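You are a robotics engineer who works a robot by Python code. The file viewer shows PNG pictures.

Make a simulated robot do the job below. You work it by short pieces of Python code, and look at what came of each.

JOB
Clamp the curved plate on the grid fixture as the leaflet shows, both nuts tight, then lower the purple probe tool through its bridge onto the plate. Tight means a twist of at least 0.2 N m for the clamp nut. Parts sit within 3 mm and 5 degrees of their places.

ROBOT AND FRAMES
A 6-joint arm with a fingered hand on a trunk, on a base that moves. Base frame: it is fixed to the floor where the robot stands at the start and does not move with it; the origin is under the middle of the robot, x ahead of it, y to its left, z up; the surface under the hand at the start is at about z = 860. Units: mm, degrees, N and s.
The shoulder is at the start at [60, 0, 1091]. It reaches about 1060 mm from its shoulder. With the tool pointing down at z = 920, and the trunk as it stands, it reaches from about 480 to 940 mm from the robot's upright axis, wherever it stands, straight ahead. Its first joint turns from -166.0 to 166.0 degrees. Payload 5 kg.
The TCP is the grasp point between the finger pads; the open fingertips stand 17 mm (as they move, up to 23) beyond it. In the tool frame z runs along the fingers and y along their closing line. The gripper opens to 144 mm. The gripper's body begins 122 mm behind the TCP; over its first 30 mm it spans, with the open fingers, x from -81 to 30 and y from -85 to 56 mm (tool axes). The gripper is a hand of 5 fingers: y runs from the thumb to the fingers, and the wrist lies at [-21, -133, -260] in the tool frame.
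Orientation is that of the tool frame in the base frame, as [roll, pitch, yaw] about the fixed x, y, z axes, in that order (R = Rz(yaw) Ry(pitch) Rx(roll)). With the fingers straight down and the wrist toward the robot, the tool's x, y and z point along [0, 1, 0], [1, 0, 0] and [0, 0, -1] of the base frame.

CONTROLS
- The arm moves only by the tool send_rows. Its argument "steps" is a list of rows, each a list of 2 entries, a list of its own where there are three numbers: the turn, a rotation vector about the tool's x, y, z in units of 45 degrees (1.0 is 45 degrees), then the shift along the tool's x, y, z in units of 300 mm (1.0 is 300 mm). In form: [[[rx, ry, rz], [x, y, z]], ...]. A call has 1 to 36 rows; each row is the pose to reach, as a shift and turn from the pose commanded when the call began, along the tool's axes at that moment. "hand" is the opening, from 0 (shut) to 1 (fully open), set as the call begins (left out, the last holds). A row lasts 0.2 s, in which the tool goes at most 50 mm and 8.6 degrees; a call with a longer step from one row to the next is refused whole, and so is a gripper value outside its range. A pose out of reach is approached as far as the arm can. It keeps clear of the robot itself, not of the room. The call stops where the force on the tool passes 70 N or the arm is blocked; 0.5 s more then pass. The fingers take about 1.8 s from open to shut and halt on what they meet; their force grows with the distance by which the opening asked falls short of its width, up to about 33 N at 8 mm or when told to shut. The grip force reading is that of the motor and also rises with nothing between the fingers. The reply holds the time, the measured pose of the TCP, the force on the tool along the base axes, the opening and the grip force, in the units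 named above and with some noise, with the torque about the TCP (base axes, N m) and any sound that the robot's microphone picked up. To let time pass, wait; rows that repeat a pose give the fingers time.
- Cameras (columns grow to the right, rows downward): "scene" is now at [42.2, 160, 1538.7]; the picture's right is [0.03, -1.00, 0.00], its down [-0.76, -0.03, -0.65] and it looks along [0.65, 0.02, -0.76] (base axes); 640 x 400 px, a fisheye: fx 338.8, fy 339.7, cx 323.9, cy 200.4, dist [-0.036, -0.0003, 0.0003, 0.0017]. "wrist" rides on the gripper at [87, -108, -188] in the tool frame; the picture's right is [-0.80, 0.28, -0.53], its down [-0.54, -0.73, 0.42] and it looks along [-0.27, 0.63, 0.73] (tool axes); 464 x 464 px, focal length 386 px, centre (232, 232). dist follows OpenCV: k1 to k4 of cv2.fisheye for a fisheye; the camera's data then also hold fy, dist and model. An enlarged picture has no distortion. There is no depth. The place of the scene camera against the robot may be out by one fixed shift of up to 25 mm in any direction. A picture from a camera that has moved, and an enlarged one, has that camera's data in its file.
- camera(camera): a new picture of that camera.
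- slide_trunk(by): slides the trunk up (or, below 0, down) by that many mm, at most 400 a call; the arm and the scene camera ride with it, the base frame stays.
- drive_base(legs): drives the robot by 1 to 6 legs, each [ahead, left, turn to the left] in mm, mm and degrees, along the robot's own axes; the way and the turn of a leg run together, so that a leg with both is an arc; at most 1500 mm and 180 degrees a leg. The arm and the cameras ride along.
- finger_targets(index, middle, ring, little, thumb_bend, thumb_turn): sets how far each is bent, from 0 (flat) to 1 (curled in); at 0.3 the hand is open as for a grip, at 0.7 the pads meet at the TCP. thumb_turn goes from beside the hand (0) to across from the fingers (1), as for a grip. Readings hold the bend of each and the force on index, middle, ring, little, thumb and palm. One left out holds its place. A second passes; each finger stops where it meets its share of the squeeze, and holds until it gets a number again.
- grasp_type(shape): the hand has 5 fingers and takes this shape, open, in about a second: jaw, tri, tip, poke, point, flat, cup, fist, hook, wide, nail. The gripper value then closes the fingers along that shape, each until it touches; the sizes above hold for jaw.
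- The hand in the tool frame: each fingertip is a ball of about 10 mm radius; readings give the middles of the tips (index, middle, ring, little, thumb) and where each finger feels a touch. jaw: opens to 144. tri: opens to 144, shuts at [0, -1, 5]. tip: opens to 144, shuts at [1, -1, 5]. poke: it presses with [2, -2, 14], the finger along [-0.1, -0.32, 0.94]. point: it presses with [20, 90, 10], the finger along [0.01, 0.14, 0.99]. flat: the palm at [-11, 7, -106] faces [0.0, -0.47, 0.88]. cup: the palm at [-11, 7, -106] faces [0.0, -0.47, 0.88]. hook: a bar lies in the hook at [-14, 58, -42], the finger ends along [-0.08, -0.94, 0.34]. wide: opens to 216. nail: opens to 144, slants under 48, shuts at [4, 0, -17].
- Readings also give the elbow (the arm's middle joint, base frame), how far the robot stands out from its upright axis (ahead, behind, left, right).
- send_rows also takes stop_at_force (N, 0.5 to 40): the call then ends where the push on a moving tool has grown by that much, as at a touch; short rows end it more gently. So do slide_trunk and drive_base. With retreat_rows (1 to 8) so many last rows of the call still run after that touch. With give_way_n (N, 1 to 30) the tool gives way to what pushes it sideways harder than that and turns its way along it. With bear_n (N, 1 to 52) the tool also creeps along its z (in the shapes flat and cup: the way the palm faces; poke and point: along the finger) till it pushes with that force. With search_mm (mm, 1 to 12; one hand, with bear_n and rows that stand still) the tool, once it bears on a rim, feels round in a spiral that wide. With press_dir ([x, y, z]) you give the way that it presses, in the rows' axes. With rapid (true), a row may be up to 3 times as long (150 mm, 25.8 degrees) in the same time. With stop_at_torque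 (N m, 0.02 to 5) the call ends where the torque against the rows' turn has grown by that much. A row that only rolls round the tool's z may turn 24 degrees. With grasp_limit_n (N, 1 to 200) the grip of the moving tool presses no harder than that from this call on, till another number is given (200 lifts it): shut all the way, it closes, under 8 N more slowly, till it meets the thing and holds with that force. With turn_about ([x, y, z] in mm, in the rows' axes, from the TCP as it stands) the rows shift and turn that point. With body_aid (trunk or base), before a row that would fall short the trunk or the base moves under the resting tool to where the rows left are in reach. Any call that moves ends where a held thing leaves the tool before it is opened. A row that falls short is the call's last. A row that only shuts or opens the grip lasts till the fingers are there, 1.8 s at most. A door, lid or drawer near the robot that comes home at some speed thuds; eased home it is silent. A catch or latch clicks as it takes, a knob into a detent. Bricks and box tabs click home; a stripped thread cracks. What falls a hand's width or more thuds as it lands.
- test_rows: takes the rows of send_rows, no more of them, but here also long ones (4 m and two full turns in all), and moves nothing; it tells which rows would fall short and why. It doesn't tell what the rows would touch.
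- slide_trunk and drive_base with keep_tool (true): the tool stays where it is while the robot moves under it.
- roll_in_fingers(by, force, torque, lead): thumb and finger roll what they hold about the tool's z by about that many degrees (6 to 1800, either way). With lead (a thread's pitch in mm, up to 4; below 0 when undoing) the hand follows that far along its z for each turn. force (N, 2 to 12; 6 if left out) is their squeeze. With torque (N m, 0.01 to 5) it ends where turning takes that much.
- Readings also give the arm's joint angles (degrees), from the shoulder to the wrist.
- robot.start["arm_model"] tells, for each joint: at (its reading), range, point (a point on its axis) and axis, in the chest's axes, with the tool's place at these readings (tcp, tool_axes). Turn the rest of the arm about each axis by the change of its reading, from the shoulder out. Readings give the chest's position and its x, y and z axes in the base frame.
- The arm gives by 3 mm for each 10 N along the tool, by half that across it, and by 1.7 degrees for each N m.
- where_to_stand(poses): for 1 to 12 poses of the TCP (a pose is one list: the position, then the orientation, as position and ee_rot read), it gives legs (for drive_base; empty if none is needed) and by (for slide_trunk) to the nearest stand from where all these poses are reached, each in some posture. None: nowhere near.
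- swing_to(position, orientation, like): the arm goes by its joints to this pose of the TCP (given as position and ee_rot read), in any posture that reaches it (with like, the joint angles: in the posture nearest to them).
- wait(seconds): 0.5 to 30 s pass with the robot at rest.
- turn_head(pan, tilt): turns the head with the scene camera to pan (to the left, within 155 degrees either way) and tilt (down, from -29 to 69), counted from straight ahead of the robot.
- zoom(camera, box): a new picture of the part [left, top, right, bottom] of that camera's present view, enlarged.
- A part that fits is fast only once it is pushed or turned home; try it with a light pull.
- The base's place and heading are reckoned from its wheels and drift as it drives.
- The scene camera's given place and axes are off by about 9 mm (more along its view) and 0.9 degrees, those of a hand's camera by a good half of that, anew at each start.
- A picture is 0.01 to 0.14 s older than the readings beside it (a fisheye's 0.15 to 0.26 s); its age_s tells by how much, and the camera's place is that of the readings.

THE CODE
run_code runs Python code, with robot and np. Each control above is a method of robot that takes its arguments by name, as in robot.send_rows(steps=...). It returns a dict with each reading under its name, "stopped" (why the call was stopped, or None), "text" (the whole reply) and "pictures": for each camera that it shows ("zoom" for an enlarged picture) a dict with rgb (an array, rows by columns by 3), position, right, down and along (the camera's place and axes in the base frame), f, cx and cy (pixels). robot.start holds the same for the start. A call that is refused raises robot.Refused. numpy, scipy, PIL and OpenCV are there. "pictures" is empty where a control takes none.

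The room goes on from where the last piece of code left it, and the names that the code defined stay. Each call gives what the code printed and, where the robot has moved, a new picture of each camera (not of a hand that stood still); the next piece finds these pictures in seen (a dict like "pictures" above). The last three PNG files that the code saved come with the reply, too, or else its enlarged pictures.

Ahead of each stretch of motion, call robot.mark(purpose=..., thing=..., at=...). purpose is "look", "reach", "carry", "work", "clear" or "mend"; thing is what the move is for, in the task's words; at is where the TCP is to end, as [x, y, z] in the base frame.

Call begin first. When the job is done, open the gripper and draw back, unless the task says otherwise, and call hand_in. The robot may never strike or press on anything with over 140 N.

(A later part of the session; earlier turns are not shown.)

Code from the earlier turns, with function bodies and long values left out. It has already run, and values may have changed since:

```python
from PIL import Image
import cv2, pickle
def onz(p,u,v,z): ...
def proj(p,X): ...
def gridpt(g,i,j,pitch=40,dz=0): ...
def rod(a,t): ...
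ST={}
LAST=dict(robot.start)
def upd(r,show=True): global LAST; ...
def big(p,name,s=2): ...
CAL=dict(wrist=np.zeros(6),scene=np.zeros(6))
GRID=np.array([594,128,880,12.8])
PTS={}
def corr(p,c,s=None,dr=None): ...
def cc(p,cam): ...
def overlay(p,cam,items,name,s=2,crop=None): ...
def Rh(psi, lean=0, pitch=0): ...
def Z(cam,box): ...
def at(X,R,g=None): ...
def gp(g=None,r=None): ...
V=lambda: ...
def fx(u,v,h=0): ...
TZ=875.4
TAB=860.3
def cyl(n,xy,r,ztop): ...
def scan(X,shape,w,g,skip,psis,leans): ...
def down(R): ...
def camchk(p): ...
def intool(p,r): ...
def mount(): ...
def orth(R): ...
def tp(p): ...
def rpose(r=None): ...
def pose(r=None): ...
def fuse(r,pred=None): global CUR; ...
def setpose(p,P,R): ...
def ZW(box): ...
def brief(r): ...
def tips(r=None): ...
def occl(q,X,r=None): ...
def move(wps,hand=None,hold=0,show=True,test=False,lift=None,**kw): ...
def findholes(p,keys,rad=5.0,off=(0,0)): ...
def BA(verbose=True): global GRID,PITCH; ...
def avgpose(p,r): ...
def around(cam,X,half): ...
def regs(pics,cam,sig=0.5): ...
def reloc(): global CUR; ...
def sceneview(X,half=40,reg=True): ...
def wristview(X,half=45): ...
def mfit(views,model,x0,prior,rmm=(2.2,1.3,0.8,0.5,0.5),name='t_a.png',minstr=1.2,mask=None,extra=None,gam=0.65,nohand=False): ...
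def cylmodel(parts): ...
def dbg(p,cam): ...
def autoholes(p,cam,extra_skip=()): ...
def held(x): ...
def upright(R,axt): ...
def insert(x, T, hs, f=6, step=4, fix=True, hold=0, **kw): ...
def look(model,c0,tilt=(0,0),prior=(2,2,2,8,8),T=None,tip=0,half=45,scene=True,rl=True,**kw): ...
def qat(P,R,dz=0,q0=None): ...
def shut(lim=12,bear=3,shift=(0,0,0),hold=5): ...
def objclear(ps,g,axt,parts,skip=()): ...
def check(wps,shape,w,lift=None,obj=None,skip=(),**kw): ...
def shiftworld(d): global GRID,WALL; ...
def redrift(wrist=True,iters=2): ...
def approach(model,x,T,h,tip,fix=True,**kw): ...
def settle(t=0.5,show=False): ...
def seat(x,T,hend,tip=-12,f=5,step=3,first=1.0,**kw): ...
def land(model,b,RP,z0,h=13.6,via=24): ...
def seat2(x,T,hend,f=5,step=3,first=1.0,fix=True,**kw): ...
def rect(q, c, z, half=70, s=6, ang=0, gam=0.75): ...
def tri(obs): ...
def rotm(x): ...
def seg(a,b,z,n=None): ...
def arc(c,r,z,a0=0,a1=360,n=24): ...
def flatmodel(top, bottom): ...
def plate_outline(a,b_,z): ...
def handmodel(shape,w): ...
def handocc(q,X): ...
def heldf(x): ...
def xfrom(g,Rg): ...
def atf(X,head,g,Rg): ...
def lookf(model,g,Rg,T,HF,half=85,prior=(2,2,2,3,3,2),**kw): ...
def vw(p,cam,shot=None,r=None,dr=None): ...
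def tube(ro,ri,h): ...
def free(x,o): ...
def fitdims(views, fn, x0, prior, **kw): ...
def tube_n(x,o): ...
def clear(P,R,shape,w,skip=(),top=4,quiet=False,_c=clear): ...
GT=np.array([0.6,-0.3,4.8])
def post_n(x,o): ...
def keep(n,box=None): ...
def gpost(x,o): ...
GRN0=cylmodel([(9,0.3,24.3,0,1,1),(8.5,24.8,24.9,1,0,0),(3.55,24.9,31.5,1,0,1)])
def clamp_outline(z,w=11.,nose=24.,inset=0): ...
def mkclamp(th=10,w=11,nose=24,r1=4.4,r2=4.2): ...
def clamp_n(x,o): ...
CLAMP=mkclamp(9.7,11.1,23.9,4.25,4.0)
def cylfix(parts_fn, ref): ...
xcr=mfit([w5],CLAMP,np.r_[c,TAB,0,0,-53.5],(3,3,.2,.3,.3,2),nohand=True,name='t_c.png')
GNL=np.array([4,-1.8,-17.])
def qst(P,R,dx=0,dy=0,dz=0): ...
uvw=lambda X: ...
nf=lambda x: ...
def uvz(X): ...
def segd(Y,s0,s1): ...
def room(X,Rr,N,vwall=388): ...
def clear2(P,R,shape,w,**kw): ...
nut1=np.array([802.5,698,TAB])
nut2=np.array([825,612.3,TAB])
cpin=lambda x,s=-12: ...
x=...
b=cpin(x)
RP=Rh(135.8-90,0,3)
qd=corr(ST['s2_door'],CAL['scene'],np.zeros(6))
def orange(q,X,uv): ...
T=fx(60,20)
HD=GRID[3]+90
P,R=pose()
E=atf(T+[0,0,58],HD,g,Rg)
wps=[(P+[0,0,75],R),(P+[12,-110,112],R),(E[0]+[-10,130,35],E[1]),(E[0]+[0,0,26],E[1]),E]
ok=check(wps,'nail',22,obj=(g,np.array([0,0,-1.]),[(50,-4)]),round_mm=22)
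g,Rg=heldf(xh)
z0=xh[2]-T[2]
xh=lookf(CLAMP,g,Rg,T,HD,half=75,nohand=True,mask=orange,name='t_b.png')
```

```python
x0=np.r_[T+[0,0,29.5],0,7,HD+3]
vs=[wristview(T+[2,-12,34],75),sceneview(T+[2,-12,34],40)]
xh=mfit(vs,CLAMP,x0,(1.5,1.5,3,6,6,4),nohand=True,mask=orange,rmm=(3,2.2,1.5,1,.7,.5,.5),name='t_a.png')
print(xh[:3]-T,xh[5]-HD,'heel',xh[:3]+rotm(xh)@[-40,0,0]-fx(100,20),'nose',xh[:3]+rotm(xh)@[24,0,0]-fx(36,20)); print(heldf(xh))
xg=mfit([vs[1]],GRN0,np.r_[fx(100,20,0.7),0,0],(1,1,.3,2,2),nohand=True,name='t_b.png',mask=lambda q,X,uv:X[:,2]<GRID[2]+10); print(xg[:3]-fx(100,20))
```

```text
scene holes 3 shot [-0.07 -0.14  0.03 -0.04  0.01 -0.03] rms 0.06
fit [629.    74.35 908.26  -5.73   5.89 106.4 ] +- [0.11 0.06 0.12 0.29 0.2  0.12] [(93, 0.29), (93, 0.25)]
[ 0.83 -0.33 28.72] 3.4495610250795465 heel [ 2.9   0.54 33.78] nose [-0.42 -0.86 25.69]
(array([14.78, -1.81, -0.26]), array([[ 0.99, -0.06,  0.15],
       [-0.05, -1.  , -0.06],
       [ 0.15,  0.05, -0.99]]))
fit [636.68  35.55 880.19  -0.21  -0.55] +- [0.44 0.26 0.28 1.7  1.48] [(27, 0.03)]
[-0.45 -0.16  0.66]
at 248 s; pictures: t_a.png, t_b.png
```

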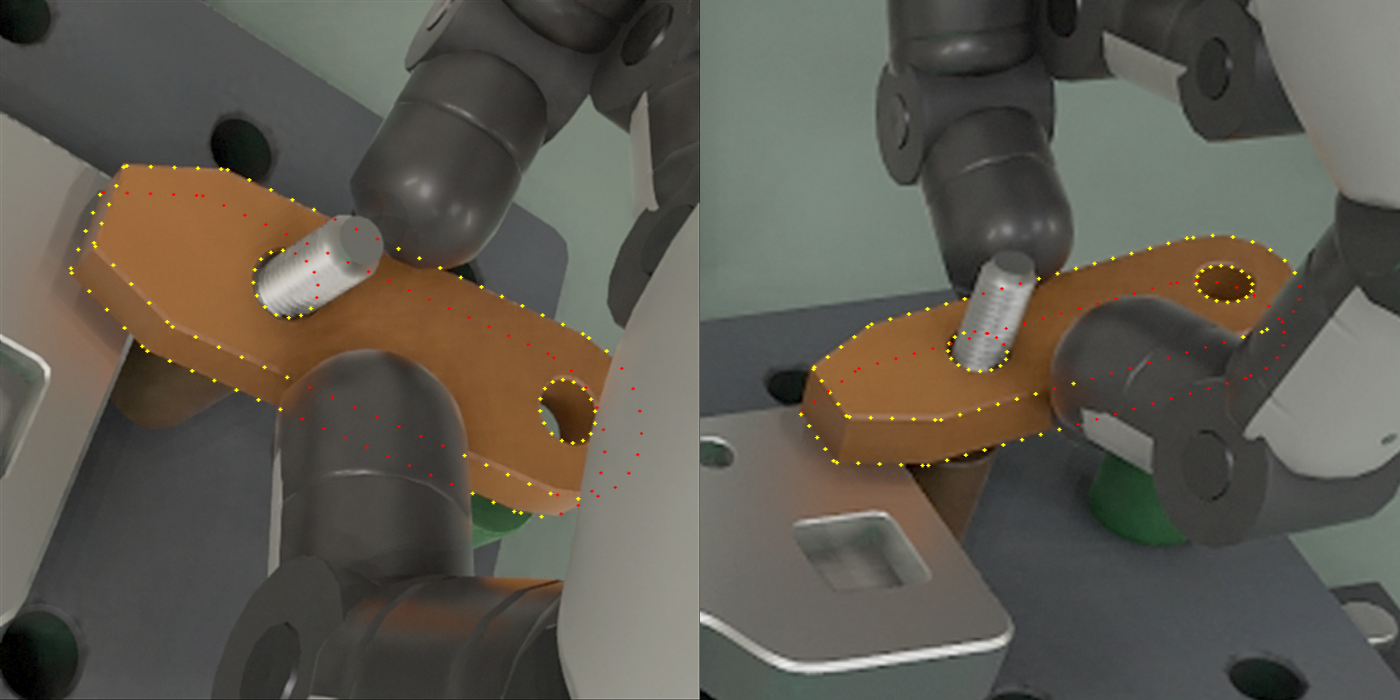

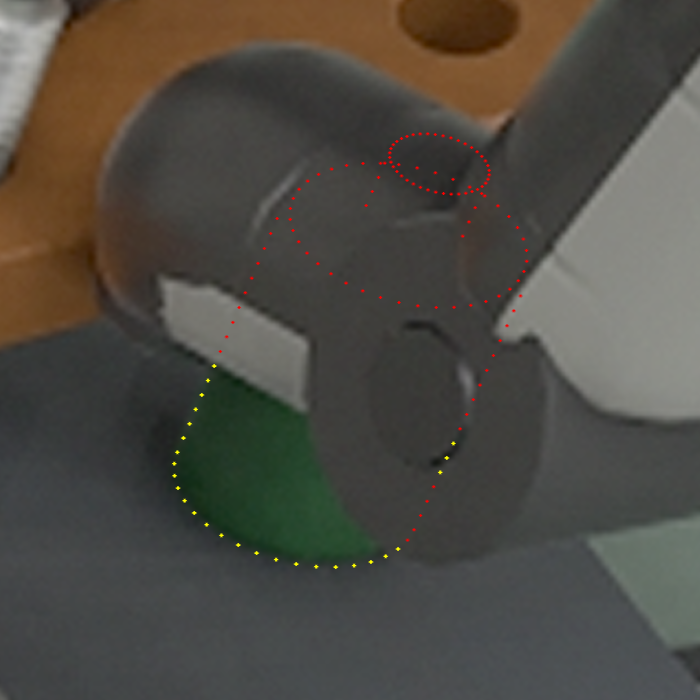

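```python
P,R=pose()
def about(C,ang,P,R,d=(0,0,0)):
    Rz=rod([0,0,1],np.radians(ang)); return (C+Rz@(P-C)+np.array(d),Rz@R)
robot.mark(purpose='work',thing='orange clamp',at=[float(v) for v in P+[-1.5,0,-6]])
r=move([about(T,-4.5,P,R,(-0.9,-0.2,0))],minrows=6,hold=3,bear_n=2.5,press_dir=down(R))
settle(); reloc()
vs=[wristview(T+[2,-12,32],75),sceneview(T+[2,-12,32],40)]
xh=mfit(vs,CLAMP,np.r_[T+[0,0,26.5],-1,2,HD],(1.5,1.5,3,6,6,4),nohand=True,mask=orange,rmm=(3,2.2,1.5,1,.7,.5,.5),name='t_a.png')
print(xh[:3]-T,xh[5]-HD,'heel',xh[:3]+rotm(xh)@[-40,0,0]-fx(100,20),'nose',xh[:3]+rotm(xh)@[24,0,0]-fx(36,20)); print(heldf(xh))
```

```text
t 249.5 pos [632.5, 58.7, 905.0] F [1.4, -0.2, 0.3] T [0.01, 0.02, 0.03] w 13.9 gf 12.8 ff [10.9, 0.0, 0.0, 0.1, 11.1, 0.0]
   | mean force: [1.0, -0.14, 0.08]
   | touch: [[1.0, 8.7, -8.7], -, -, -, [-0.7, -12.9, -9.1]]
   rows 9 miss [ 0.39 -1.06 -2.64] [ 0.15 -0.19  0.47] q [21.9, -1.0, 0.0, 110.6, 18.0, 48.1, -61.2]
wrist holes 5 shot [-0.27  0.47 -0.38  0.02  0.05  0.06] rms 0.07
  tool moved by [-0.34  0.67 -0.5 ]
scene holes 4 shot [ 0.02 -0.26  0.03 -0.05  0.   -0.  ] rms 0.105
fit [628.94  74.6  905.94  -5.83   1.44  99.74] +- [0.11 0.06 0.12 0.3  0.19 0.12] [(93, 0.46), (83, 0.25)]
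[ 0.77 -0.09 26.41] -3.214143918056891 heel [-1.52 -0.51 28.08] nose [ 2.14  0.17 25.4 ]
(array([15.58, -0.71, -1.01]), array([[ 1.  , -0.01,  0.07],
       [-0.01, -1.  , -0.08],
       [ 0.07,  0.08, -0.99]]))
at 250 s; pictures: scene, wrist, t_a.png
```

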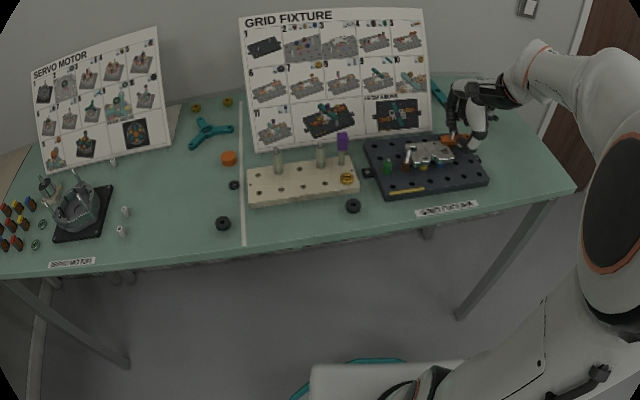

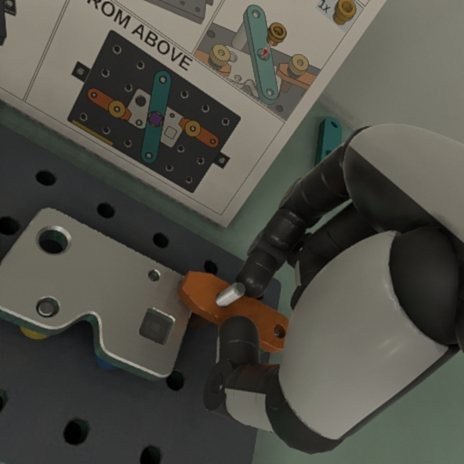

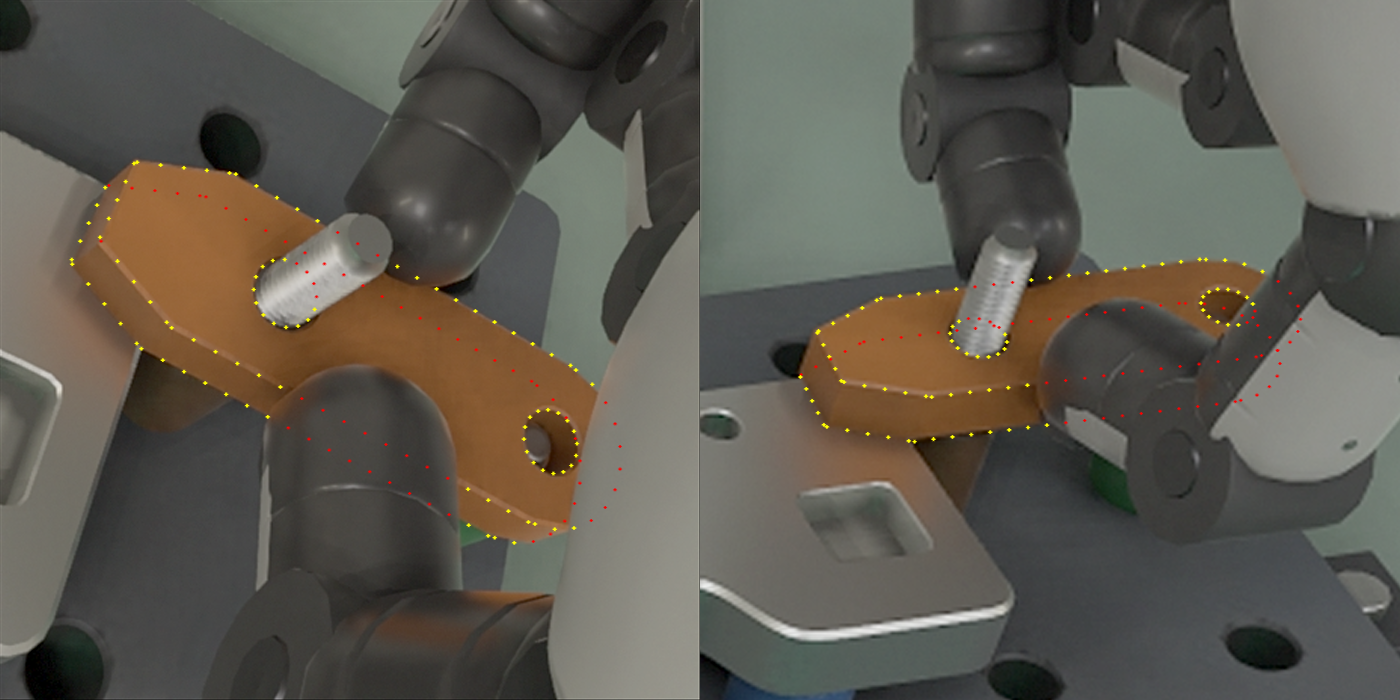

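```python
jobs={'clR':at([882,-121,TAB+13.5],Rh(36,10,3),GNL),'clRhi':at([875,-115,TAB+60],Rh(36,10,3),GNL),'plL':at(fx(-72,-20,39),Rh(13,10,3),GNL),'plLhi':at(fx(-72,-20,90),Rh(13,10,3),GNL),
 'waL':at([529,527,TAB+13.5],Rh(50,0,3),GNL),'waR':at([807,-120,TAB+13.5],Rh(13,0,3),GNL),'n1':at(nut1+[0,0,15],Rh(-25,-12,4),GNL),'n1b':at(nut1+[0,0,15],Rh(-10,0,6),GNL),'n2':at(nut2+[0,0,15],Rh(-40,0,3),GNL),'n2hi':at(nut2+[0,0,60],Rh(-40,0,3),GNL),
 'p1':at([551,433.5,TZ+42],Rh(35,0),GT),'p2hi':at([568.5,351.5,TZ+130],Rh(35,0),GT),'nutL':at(fx(-60,-20,70),Rh(13,0,3),GNL),'nutL40':at(fx(-60,-20,70),Rh(40,0,3),GNL),'nutL-30':at(fx(-60,-20,70),Rh(-30,0,3),GNL)}
for st in ((0,0,50),(0,0,90),(25,0,50),(40,0,30)):
    print(st)
    for n,(P_,R_) in jobs.items(): print('   ',n,qst(P_,R_,*st))
```

```text
(0, 0, 50)
    clR [ 29.  69.  19.  11.  82. -98.   0.]
    clRhi [ 29.  69.  12.   7.  89. -96.   0.]
    plL [ -1. -17. 134.  -6.  25. -22.   0.]
    plLhi [ -1. -20. 129.  -9.  34. -24.   0.]
    waL [-33.   4. 120.  28.  23. -52.   0.]
    waR [ 31.  42.  65.  22.  56. -78.   0.]
    n1 [-44.  67.  24. -60.  79.  59.   0.]
    n1b [-44.  69.  20. -59.  80.  38.   6.]
    n2 [-41.  78.   2. -73. 110.  42.  33.]
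    n2hi [-41.  64.  23. -69. 102.  50.  41.]
    p1 [-25.  -6. 120.   3.  34. -27.   0.]
    p2hi [-13. -11. 112.   5.  52. -45.   0.]
    nutL [  8. -16. 129.  17.  37. -48.   0.]
    nutL40 [ 15.  -8. 121.  28.  58. -95.   0.]
    nutL-30 [-11. -16. 129. -52.  48.  52.   0.]
(0, 0, 90)
    clR [  29.   66.   29.   15.   74. -100.    0.]
    clRhi [ 29.  62.  29.  13.  77. -99.   0.]
    plL [ -1. -14. 138.  -4.  17. -20.   0.]
    plLhi [ -1. -18. 133.  -7.  27. -22.   0.]
    waL [-33.   8. 123.  41.  18. -62.   0.]
    waR [ 31.  44.  67.  26.  52. -81.   0.]
    n1 [-44.  66.  31. -59.  73.  65.   0.]
    n1b [-44.  73.  17. -59.  79.  40.   0.]
    n2 [-41.  81.   2. -72. 107.  45.  27.]
    n2hi [-41.  78.   2. -73. 110.  42.  34.]
    p1 [-25.  -3. 123.   7.  28. -28.   0.]
    p2hi [-13. -10. 117.   9.  46. -46.   0.]
    nutL [  8. -13. 133.  24.  30. -53.   0.]
    nutL40 [ 15.  -5. 125.  33.  53. -99.   0.]
    nutL-30 [-11. -13. 133. -55.  43.  60.   0.]
(25, 0, 50)
    clR [  30.   57.   40.   17.   73. -101.    0.]
    clRhi [  30.   54.   38.   14.   77. -100.    0.]
    plL [ -1. -21. 138.  -7.  26. -22.   0.]
    plLhi [ -1. -24. 133.  -9.  36. -24.   0.]
    waL [-35.   1. 124.  26.  22. -48.   0.]
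    waR [ 32.  38.  71.  24.  55. -81.   0.]
    n1 [-46.  58.  39. -60.  74.  67.   0.]
    n1b [-45.  62.  32. -60.  76.  45.   0.]
    n2 [-42.  75.   8. -74. 109.  44.  19.]
    n2hi [-42.  74.   3. -76. 114.  39.  26.]
    p1 [-27.  -9. 124.   1.  34. -24.   0.]
    p2hi [-14. -15. 116.   4.  53. -44.   0.]
    nutL [  8. -20. 133.  16.  38. -49.   0.]
    nutL40 [ 16. -12. 125.  28.  59. -96.   0.]
    nutL-30 [-12. -20. 133. -52.  50.  52.   0.]
(40, 0, 30)
    clR [  30.   53.   45.   17.   73. -102.    0.]
    clRhi [  30.   50.   43.   14.   77. -101.    0.]
    plL [ -1. -25. 138.  -8.  31. -23.   0.]
    plLhi [ -1. -28. 132. -10.  40. -26.   0.]
    waL [-36.  -3. 125.  20.  24. -42.   0.]
    waR [ 33.  35.  74.  24.  56. -81.   0.]
    n1 [-46.  55.  43. -61.  75.  67.   0.]
    n1b [-46.  58.  37. -60.  76.  46.   0.]
    n2 [-43.  74.   7. -76. 113.  42.  13.]
    n2hi [-43.  71.   6. -77. 116.  38.  22.]
    p1 [-28. -13. 124.  -2.  38. -22.   0.]
    p2hi [-15. -17. 115.   2.  56. -43.   0.]
    nutL [  9. -24. 133.  13.  42. -48.   0.]
    nutL40 [ 17. -15. 125.  25.  63. -95.   0.]
    nutL-30 [-12. -24. 133. -51.  54.  48.   0.]
at 250 s; pictures: none, as the robot has not moved
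```

```python
pa_=Z('scene',[150,215,260,325]); pb_=Z('scene',[370,190,470,290])
ims=[]
for p in (pa_,pb_):
    q=cc(p,'scene'); im=(255*(p['rgb']/255.)**0.55).astype(np.uint8)
    for v_ in (300,350,400):
        X=np.array([np.r_[fx(u_,v_)[:2],0] for u_ in np.linspace(-1400,900,60)]); uv=proj(q,X)
        for a in uv:
            if 0<a[0]<640 and 0<a[1]<640: cv2.circle(im,tuple(int(t) for t in a),1,(255,255,0) if v_!=400 else (255,0,0),-1)
    ims.append(im)
Image.fromarray(np.hstack(ims)).save('t_a.png')
```

```text
at 250 s; pictures: t_a.png
```

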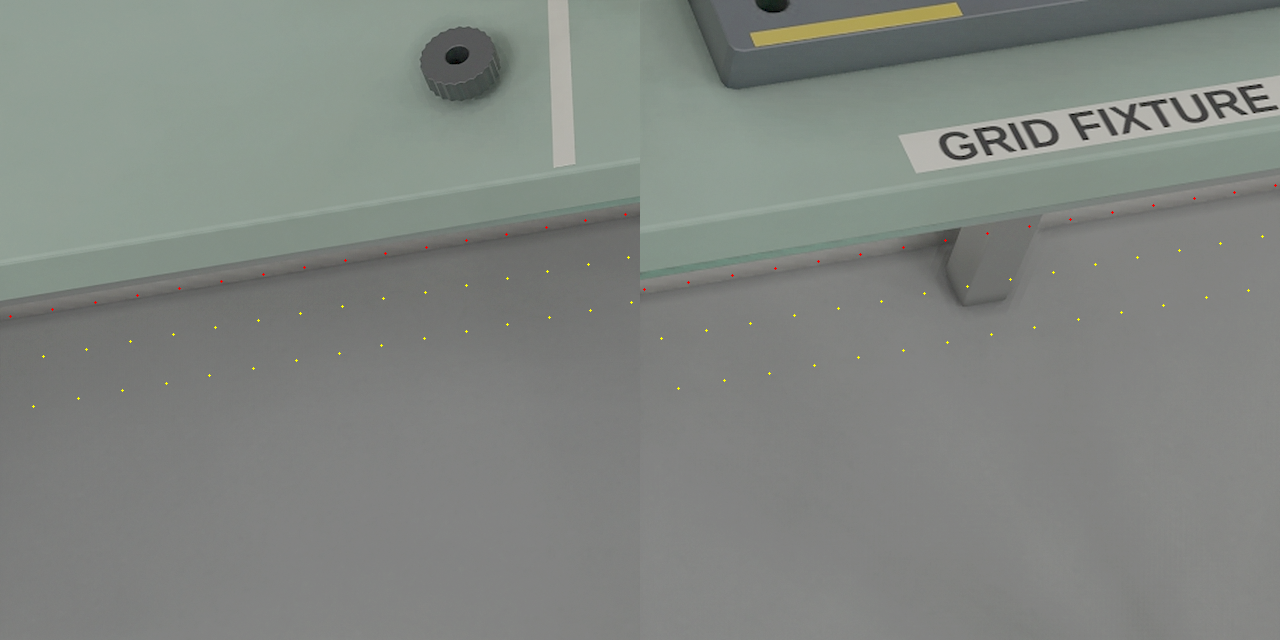

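```python
Image.fromarray((255*(qd['rgb']/255.)**0.5).astype(np.uint8)).crop((340,300,460,400)).resize((1200,1000),Image.BICUBIC).save('t_a.png')
F0=onz(qd,365,370,0)
for z_ in (60,80,100): print(z_,uvw(onz(qd,404,337,z_))-uvw(F0),uvw(onz(qd,410,329,z_))-uvw(F0))
for vw_ in (400,406):
  for X in (nut1,nut2):
    res=[]
    for ps in range(-20,40,3):
        for ln in range(-9,10,3):
            for pt in (3,6):
                c=clear2(*at(X+[0,0,14],Rh(ps,ln,pt),GNL),'nail',34,vwall=vw_); res.append((c[0][0],ps,ln,pt,c[0][1:],c[1]))
    res.sort(reverse=True); print(vw_,X)
    for lm in (0,3,9): print('   lean<=',lm,[r_ for r_ in res if abs(r_[2])<=lm][0],[r_ for r_ in res if abs(r_[2])<=lm and r_[3]==3][0])
```

```text
60 [56.21 23.54] [90.68 40.44]
80 [17.92  9.88] [51.84 26.52]
100 [-20.38  -3.78] [13.01 12.59]
400 [802.5 698.  860.3]
   lean<= 0 (6.2, -5, 0, 6, ('servo', 'th2'), (6.6, 'wall', 'idx1')) (5.2, -8, 0, 3, ('wall', 'idx1'), (7.1, 'servo', 'palm3'))
   lean<= 3 (8.3, -8, -3, 6, ('wall', 'idx1'), (8.8, 'servo', 'th2')) (7.2, -11, -3, 3, ('wall', 'idx1'), (10.1, 'servo', 'th2'))
   lean<= 9 (12.9, -14, -9, 6, ('spider', 'th0'), (12.9, 'wall', 'idx1')) (10.9, -17, -9, 3, ('servo', 'cam0'), (12.2, 'wall', 'idx1'))
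400 [825.  612.3 860.3]
   lean<= 0 (5.7, -11, 0, 6, ('wall', 'idx1'), (8.8, 'servo', 'cam0')) (3.5, -11, 0, 3, ('wall', 'idx1'), (7.2, 'servo', 'cam0'))
   lean<= 3 (8.0, -14, -3, 6, ('wall', 'idx1'), (10.0, 'servo', 'cam0')) (5.8, -14, -3, 3, ('wall', 'idx1'), (9.5, 'servo', 'cam0'))
   lean<= 9 (13.5, -20, -9, 6, ('wall', 'idx1'), (14.2, 'servo', 'cam0')) (11.3, -20, -9, 3, ('wall', 'idx1'), (15.9, 'servo', 'cam0'))
406 [802.5 698.  860.3]
   lean<= 0 (8.7, -5, 0, 3, ('spider', 'th0'), (9.2, 'servo', 'th2')) (8.7, -5, 0, 3, ('spider', 'th0'), (9.2, 'servo', 'th2'))
   lean<= 3 (10.2, -8, -3, 3, ('spider', 'th0'), (12.0, 'servo', 'th2')) (10.2, -8, -3, 3, ('spider', 'th0'), (12.0, 'servo', 'th2'))
   lean<= 9 (13.4, -14, -9, 3, ('spider', 'th0'), (15.6, 'servo', 'cam0')) (13.4, -14, -9, 3, ('spider', 'th0'), (15.6, 'servo', 'cam0'))
406 [825.  612.3 860.3]
   lean<= 0 (10.7, -8, 0, 6, ('wall', 'idx1'), (15.7, 'servo', 'cam0')) (8.5, -8, 0, 3, ('wall', 'idx1'), (13.9, 'servo', 'cam0'))
   lean<= 3 (12.7, -11, -3, 6, ('wall', 'idx1'), (16.7, 'servo', 'cam0')) (10.5, -11, -3, 3, ('wall', 'idx1'), (15.9, 'servo', 'cam0'))
   lean<= 9 (15.9, -20, -9, 3, ('servo', 'cam0'), (16.8, 'grid', 'palm1')) (15.9, -20, -9, 3, ('servo', 'cam0'), (16.8, 'grid', 'palm1'))
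at 250 s; pictures: t_a.png
```

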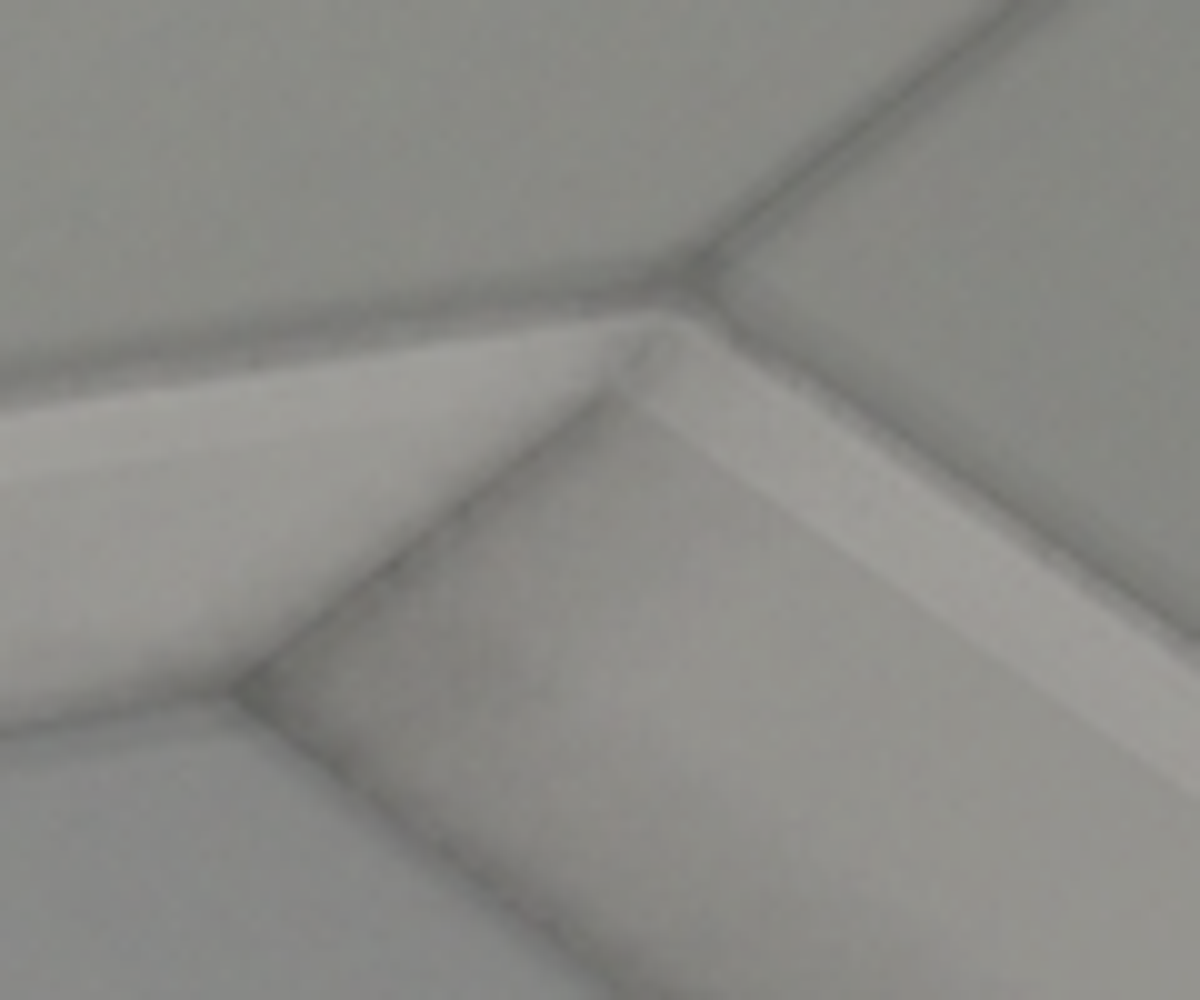

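```python
jobs={'clR':at([882,-121,TAB+13.5],Rh(36,8,3),GNL),'clRhi':at([875,-115,TAB+60],Rh(36,8,3),GNL),'plL':at(fx(-72,-20,39),Rh(13,8,3),GNL),'plLhi':at(fx(-72,-20,95),Rh(13,8,3),GNL),
 'waL':at([529,527,TAB+13.5],Rh(40,0,3),GNL),'n1':at(nut1+[0,0,15],Rh(-8,-2,4),GNL),'n1hi':at(nut1+[-10,0,60],Rh(-8,-2,4),GNL),'n2':at(nut2+[0,0,15],Rh(-10,-2,4),GNL),'n2hi':at(nut2+[-10,0,60],Rh(-10,-2,4),GNL),
 'p2hi':at([568.5,351.5,TZ+130],Rh(35,0),GT),'pl1':at(fx(20,-60,130),Rh(35,0),GT),'nutL':at(fx(-60,-20,70),Rh(20,0,3),GNL)}
for st in ((30,0,60),(35,25,60),(40,10,60)):
    print(st)
    for n,(P_,R_) in jobs.items(): print('   ',n,qst(P_,R_,*st))
print(LAST['stands out'],LAST['robot x, y, heading'])
for ln in (0,8,15): print(ln,clear(*at(fx(-72,-20,25.4+12.5),Rh(13,ln,3),GNL),'nail',16,skip=('gL','sleeveL','plate'),quiet=True))
```

```text
(30, 0, 60)
    clR [  30.   58.   39.   17.   75. -102.    0.]
    clRhi [  30.   55.   38.   14.   79. -100.    0.]
    plL [  0. -21. 139.   0.  25. -28.   0.]
    plLhi [  0. -25. 133.  -4.  36. -29.   0.]
    waL [-39.   0. 127.   0.  15.  -9.   0.]
    n1 [-45.  58.  39. -55.  69.  47.   0.]
    n1hi [-45.  56.  37. -56.  74.  43.   0.]
    n2 [-39.  48.  57. -54.  59.  52.   0.]
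    n2hi [-39.  45.  56. -53.  64.  48.   0.]
    p2hi [-14. -15. 118.   5.  51. -44.   0.]
    pl1 [ 28. -14. 116.  15.  76. -97.   0.]
    nutL [ 11. -19. 133.  24.  41. -65.   0.]
(35, 25, 60)
    clR [  32.   62.   33.   15.   79. -103.    0.]
    clRhi [  32.   58.   32.   13.   83. -102.    0.]
    plL [  5. -22. 140.   9.  26. -40.   0.]
    plLhi [  5. -25. 134.   2.  37. -38.   0.]
    waL [-36.  -3. 130.   7.  16. -18.   0.]
    n1 [-43.  52.  50. -55.  64.  51.   0.]
    n1hi [-44.  49.  49. -55.  68.  47.   0.]
    n2 [-37.  44.  64. -54.  56.  54.   0.]
    n2hi [-38.  41.  63. -53.  60.  49.   0.]
    p2hi [-10. -17. 119.   7.  53. -49.   0.]
    pl1 [  32.  -13.  115.   15.   79. -101.    0.]
    nutL [ 16. -19. 133.  26.  44. -72.   0.]
(40, 10, 60)
    clR [  31.   57.   41.   17.   75. -103.    0.]
    clRhi [  31.   54.   40.   15.   79. -102.    0.]
    plL [  2. -23. 141.   4.  26. -33.   0.]
    plLhi [  2. -26. 135.  -2.  36. -33.   0.]
    waL [-38.  -2. 129.   1.  15. -10.   0.]
    n1 [-45.  54.  47. -55.  66.  50.   0.]
    n1hi [-45.  51.  45. -56.  71.  46.   0.]
    n2 [-38.  45.  62. -54.  57.  54.   0.]
    n2hi [-39.  42.  61. -54.  62.  50.   0.]
    p2hi [-13. -17. 119.   5.  52. -45.   0.]
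    pl1 [ 30. -15. 117.  15.  78. -99.   0.]
    nutL [ 13. -20. 134.  25.  43. -68.   0.]
[668.0, 319.0, 319.0, 319.0] [33.7, 168.5, -0.1]
0 (2.3, 'studL', 'mid0')
8 (3.8, 'studL', 'mid0')
15 (4.2, 'studL', 'th0')
at 250 s; pictures: none, as the robot has not moved
```

```python
P,R=pose()
robot.mark(purpose='clear',thing='orange clamp',at=[float(v) for v in P+[0,0,72]])
r=move([(P+[0,0,-1.0],R),(P+[0,0,12],R)],step=4,round_mm=0.3,hand=0.215)
r=upd(robot.slide_trunk(by=60)); fuse(r)
robot.mark(purpose='reach',thing='second orange clamp',at=[880.,-120.,857.])
r=upd(robot.drive_base(legs=[[32,10,0]])); fuse(r); print(r['robot x, y, heading'],r['chest position'])
settle()
```

```text
t 252.7 pos [632.1, 59.1, 913.6] F [0.0, 0.5, 0.8] T [0.0, 0.05, -0.03] w 32.1 gf 0.1 ff [0.0, 0.0, 0.1, 0.0, 0.0, 0.0]
   rows 6 miss [-0.03 -0.14 -1.45] [-0.06 -0.03 -0.08] q [21.9, -1.5, 0.0, 109.6, 16.8, 49.6, -60.5]
t 254.0 pos [631.8, 60.0, 975.0] F [1.1, 0.2, 0.3] T [-0.01, 0.0, 0.0] w 32.1 gf 0.0 ff [0.1, 0.0, 0.0, 0.0, 0.1, 0.1]
t 255.2 pos [663.8, 69.5, 975.1] F [-0.3, -0.8, -0.5] T [-0.03, 0.03, -0.01] w 32.2 gf 0.0 ff [0.1, 0.0, 0.0, 0.0, 0.0, 0.0]
[70.8, 178.6, 0.2] [70.9, 181.1, 968.1]
at 256 s; pictures: scene, wrist
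```

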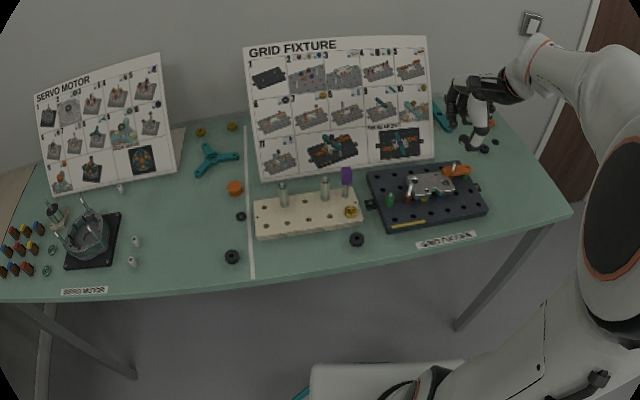

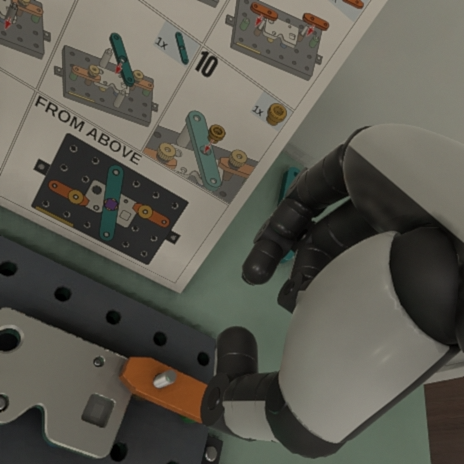

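```python
PTS['nut1']=nut1; PTS['nut2']=nut2; PTS['clR']=xcr[:3].copy(); PTS['washR']=np.array([806.9,-119.8,TAB]); PTS['washL']=np.array([529.,527,TAB]); PTS['bridge']=np.array([903.,32,TAB])
h0=GRID[3]; g0_=GRID.copy()
pq=around('scene',fx(0,0),62); overlay(pq,'scene',[(np.array([gridpt(GRID,i,j)]),(255,255,0)) for i in range(6) for j in range(4)],'t_b.png',s=1)
redrift(iters=3); print(GRID-g0_); HF=GRID[3]-90; xcr[5]+=GRID[3]-h0; xcr[:3]=PTS['clR']
T=fx(60,20); HD=GRID[3]+90; reloc()
vs=[wristview(T+[2,-12,32],60),sceneview(T+[2,-12,32],40)]
xh=mfit(vs,CLAMP,np.r_[T+[0,0,25.5],0,0,HD],(1.5,1.5,3,6,6,4),nohand=True,mask=orange,rmm=(2.2,1.5,1,.7,.5,.5),name='t_a.png')
print(xh[:3]-T,xh[5]-HD,'heel',xh[:3]+rotm(xh)@[-40,0,0]-fx(100,20),'nose',xh[:3]+rotm(xh)@[24,0,0]-fx(36,20))
```

```text
drift [ 0.17 -0.05 -0.06] holes [10, 0, 1, 2] [-0.07 -0.16  0.12 -0.04 -0.   -0.03] [ 0.07  0.17  0.18  0.02 -0.02 -0.  ]
drift [-0.   -0.02 -0.  ] holes [11, 0, 1, 3] [-0.07 -0.16  0.11 -0.04 -0.   -0.04] [ 0.07  0.16  0.18  0.02 -0.02 -0.  ]
drift [-0.01  0.03 -0.  ] holes [11, 0, 1, 2] [-0.06 -0.17  0.1  -0.04 -0.   -0.04] [ 0.06  0.17  0.19  0.02 -0.02 -0.  ]
[ 0.15 -0.05  0.   -0.06]
wrist holes 5 shot [ 0.06  0.19  0.18  0.02 -0.02 -0.01] rms 0.07
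  tool moved by [0.11 0.24 0.2 ]
scene holes 4 shot [-0.09 -0.11  0.05 -0.04  0.   -0.04] rms 0.055
fit [628.79  75.09 904.81  -1.18  -0.08 101.35] +- [0.05 0.06 0.09 0.23 0.16 0.09] [(87, 0.25), (120, 0.25)]
[ 0.52  0.48 25.28] -1.5364084680863357 heel [-0.53  0.26 25.38] nose [ 1.15  0.62 25.21]
at 256 s; pictures: t_b.png, t_a.png
```

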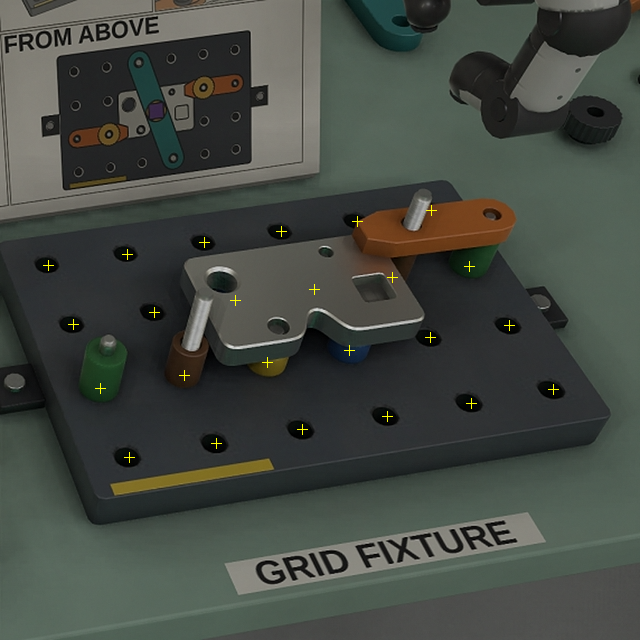

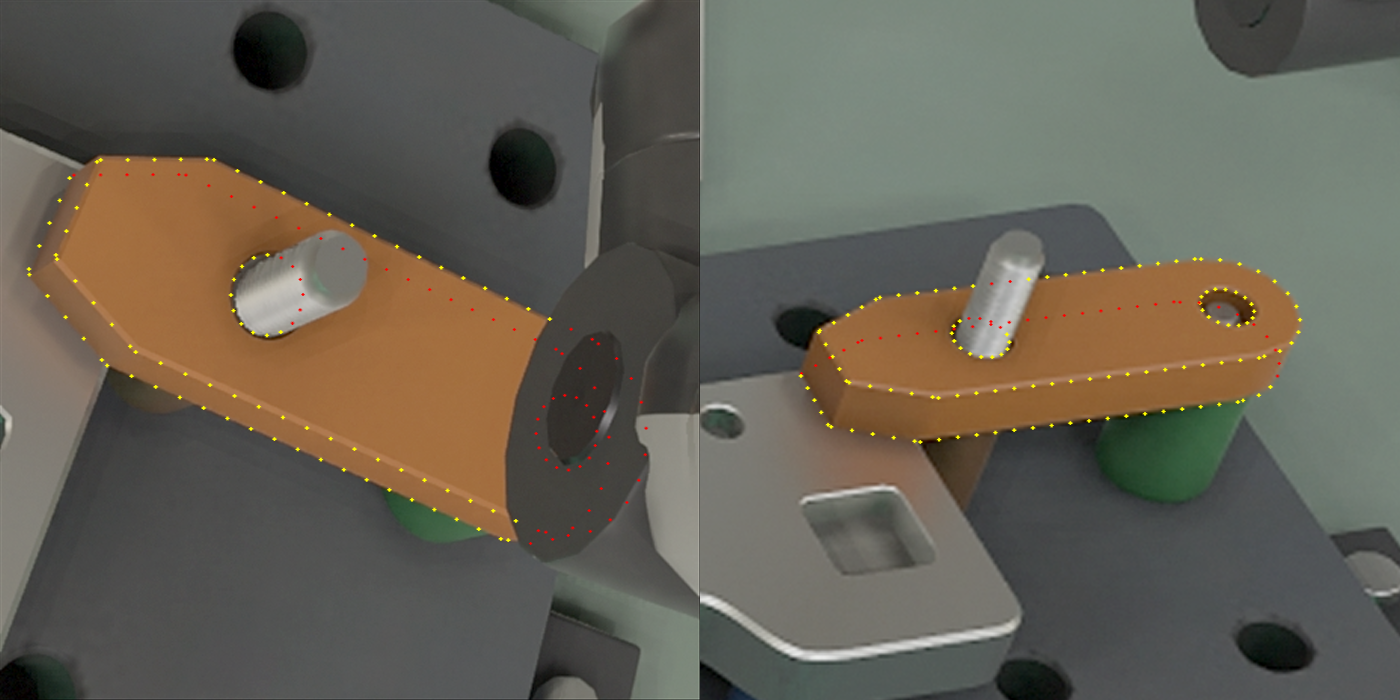

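```python
for k,u_ in enumerate((45,60,75,90,100)): cyl('clampR'+'_'*k,fx(u_,20),11,GRID[2]+35.2)
qsn=cc(seen['scene'],'scene'); kn=onz(qsn,481,146,TAB+14); print('black nut',kn,'washer',onz(qsn,495,141,TAB+4)); cyl('knutR',kn,17,TAB+18); cyl('washR',PTS['washR'],11,TAB+5)
for k in range(6): cyl('bridge'+'_'*k,PTS['bridge']+V()*(-63+25*k),13,TAB+13)
xc=xcr[:6].copy(); xc[3:5]=0
b=cpin(xc,-15); RP=Rh(xc[5]+90,6,3)
print(clear(*at(b+[0,0,13.5],RP),'nail',33))
wps=[at([b[0]-45,b[1]+35,TAB+90],RP),at([b[0],b[1],TAB+58],RP),at([b[0],b[1],TAB+33],RP)]
ok=check(wps,'nail',33)
if ok:
    robot.mark(purpose='reach',thing='second orange clamp',at=[float(v) for v in at(b+[0,0,13.5],RP)[0]])
    move(wps,hand=0.235,round_mm=20); settle()
    x=mfit([wristview(xc[:3]+rotm(xc)@[-13,0,5],70),sceneview(xc[:3]+rotm(xc)@[-13,0,5],reg=False)],CLAMP,xc,(3,3,.25,.3,.3,2),nohand=True,mask=orange,rmm=(3,2.2,1.5,1,.7,.5)); print(cpin(x,-15)-gp(),tips()[[0,4]]-gp())
```

```text
black nut [768.85 -54.76 874.3 ] washer [ 809.62 -117.83  864.3 ]
(25.5, 'washR', 'th0')
(25.5, 'washR', 'th0')
hand (38.2, 'washR', 'th0') at 43 / 44 end (38.2, 'washR', 'th0') obj None
q min [  23.    1.   27.   12.   50. -101.    0.] max [ 31.  62. 107.  21.  85. -64.   0.] end [  31.   62.   29.   13.   83. -101.    0.]
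11 every row is in reach
t 259.0 pos [886.7, -122.2, 876.3] F [0.0, 0.1, 0.1] T [0.02, -0.01, -0.03] w 33.2 gf 0.2 ff [0.0, 0.1, 0.1, 0.1, 0.0, 0.0]
   rows 11 miss [ 0.52 -0.16 -0.31] [ 0.    0.   -0.02] q [31.3, 61.1, 0.0, 30.5, 13.0, 82.9, -100.8]
fit [ 889.58 -130.9   859.53   -0.16    0.11  -53.71] +- [0.12 0.06 0.12 0.2  0.17 0.14] [(93, 0.59), (114, 0.91)]
[ -0.23   0.22 -33.35] [[ 24.03  15.79   0.56]
 [-20.9  -15.89   0.28]]
at 260 s; pictures: scene, wrist, t_a.png
```

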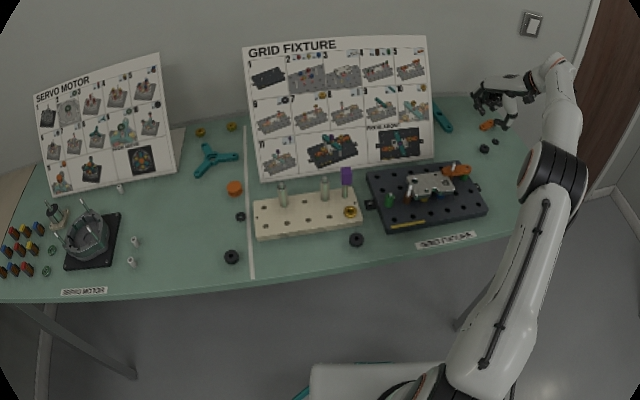

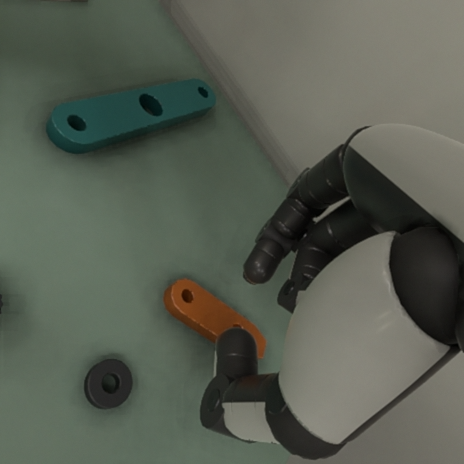

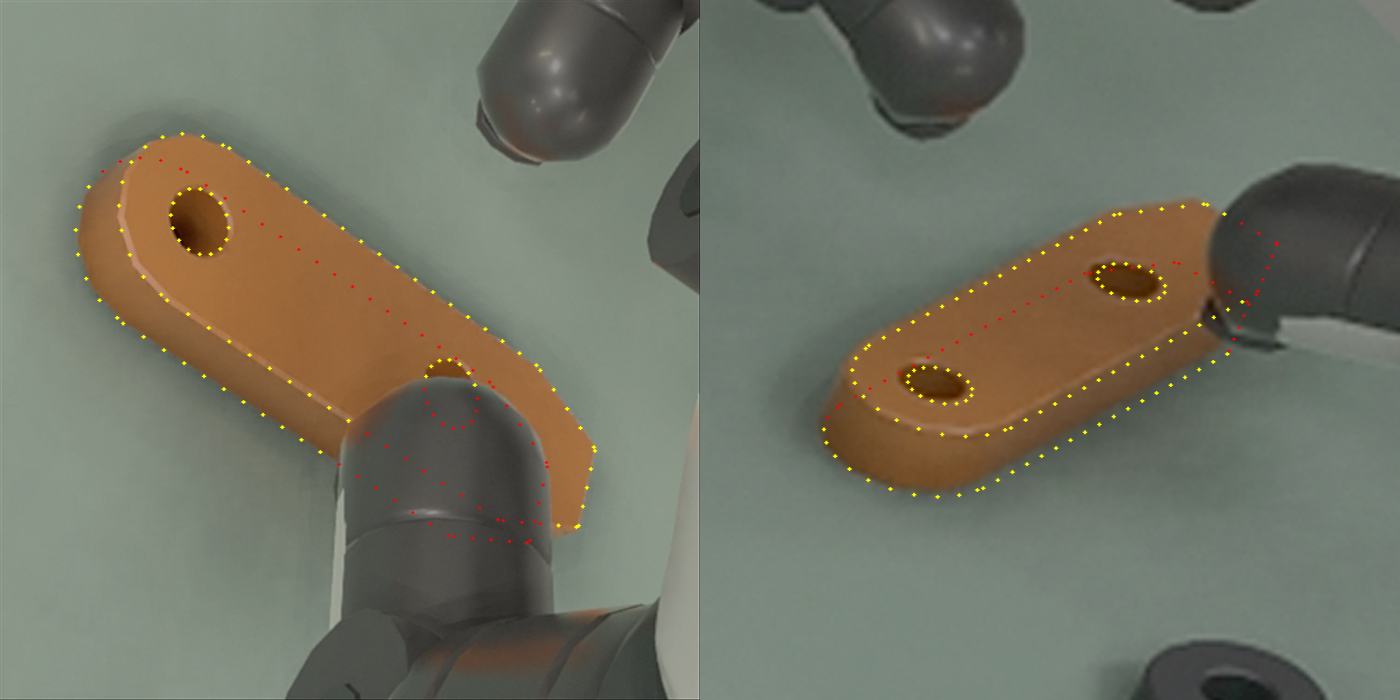

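```python
keep('w8_br',[35,20,235,220]); keep('w8_wash',[70,345,148,423]); ST['s3_br']=sceneview(PTS['bridge'],30,reg=False); ST['s3_nuts']=sceneview(PTS['nut1']*.5+PTS['nut2']*.5,30,reg=False)
def handov(q,shape,w,name):
    P,R=pose(); N,C,Rr=handmodel(shape,w); X=P+C@R.T; im=(255*(q['rgb']/255.)**0.6).astype(np.uint8); m=np.zeros(im.shape[:2],np.uint8)
    for X_,r_ in zip(X,Rr):
        a=proj(q,X_)[0]; cv2.circle(m,tuple(int(t) for t in a),int(q['f']*r_/((X_-q['position'])@q['along'])),255,-1)
    cs,_=cv2.findContours(m,cv2.RETR_LIST,cv2.CHAIN_APPROX_NONE); cv2.drawContours(im,cs,-1,(255,255,0),1); Image.fromarray(im).resize((1100,1100),Image.LANCZOS).save(name)
handov(sceneview(gp()+[-40,-10,120],52,reg=False),'nail',33,'t_c.png')
b=cpin(x,-15); b[2]=TAB
r=move([at(b+[0,0,23],RP),at(b+[0,0,13.0],RP)],step=5,round_mm=3,stop_at_force=3)
print(tips()[[0,4]]-b)
r=shut(lim=14,bear=3); print(tips()[[0,4]]-b)
robot.mark(purpose='carry',thing='second orange clamp',at=[float(v) for v in at(fx(-74,-20,39),Rh(13,6,3))[0]])
r=move([],lift=[1.5,4,8])
xh=mfit([wristview(x[:3]+rotm(x)@[-13,0,12],70)],CLAMP,x+[0,0,7,0,0,0],(2,2,1.,4,4,3),nohand=True,mask=orange); print(heldf(xh))
```

```text
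t 261.3 pos [884.5, -121.2, 858.5] F [-0.7, 0.6, -0.1] T [0.0, -0.01, 0.02] w 33.2 gf 0.1 ff [0.0, 0.1, 0.0, 0.1, 0.0, 0.0]
   rows 7 miss [-0.88  0.33  0.79] [ 0.    0.   -0.02] q [31.3, 60.2, 0.0, 34.7, 15.0, 79.6, -101.8]
[[ 23.15  16.13  14.34]
 [-21.78 -15.56  14.06]]
t 264.0 pos [884.5, -120.9, 858.1] F [-0.2, -0.8, 2.5] T [0.05, 0.04, -0.03] w 14.4 gf 13.7 ff [11.6, 0.1, 0.1, 0.1, 12.0, 0.0]
   | mean force: [0.29, -1.12, 3.43]
   | touch: [[1.8, 9.3, -9.2], -, -, -, [0.1, -12.6, -9.4]]
   rows 6 miss [-0.88  0.63  0.39] [-0.   -0.   -0.02] q [31.3, 60.1, 0.0, 34.9, 15.1, 79.4, -101.8]
[[ 11.75  12.13  14.48]
 [-16.04 -11.08  14.43]]
t 265.1 pos [885.3, -121.5, 864.5] F [-0.1, 0.3, -1.5] T [0.01, -0.03, -0.01] w 12.9 gf 14.3 ff [10.6, 0.0, 0.1, 0.1, 10.6, 0.1]
   | touch: [[0.1, 8.4, -8.1], -, -, -, [-2.8, -13.8, -6.8]]
   rows 3 miss [ 0.4 -0.3 -0.8] [0.01 0.07 0.04] q [31.3, 60.5, 0.0, 33.3, 14.3, 80.7, -101.5]
fit [ 891.91 -130.91  865.89   -8.25    3.61  -52.74] +- [0.28 0.08 0.26 0.37 0.31 0.2 ] [(99, 0.27)]
(array([-11.97,  -0.12,   0.65]), array([[-1.  ,  0.01,  0.03],
       [ 0.01,  1.  , -0.03],
       [-0.03, -0.03, -1.  ]]))
at 265 s; pictures: scene, wrist, t_c.png, t_a.png
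```

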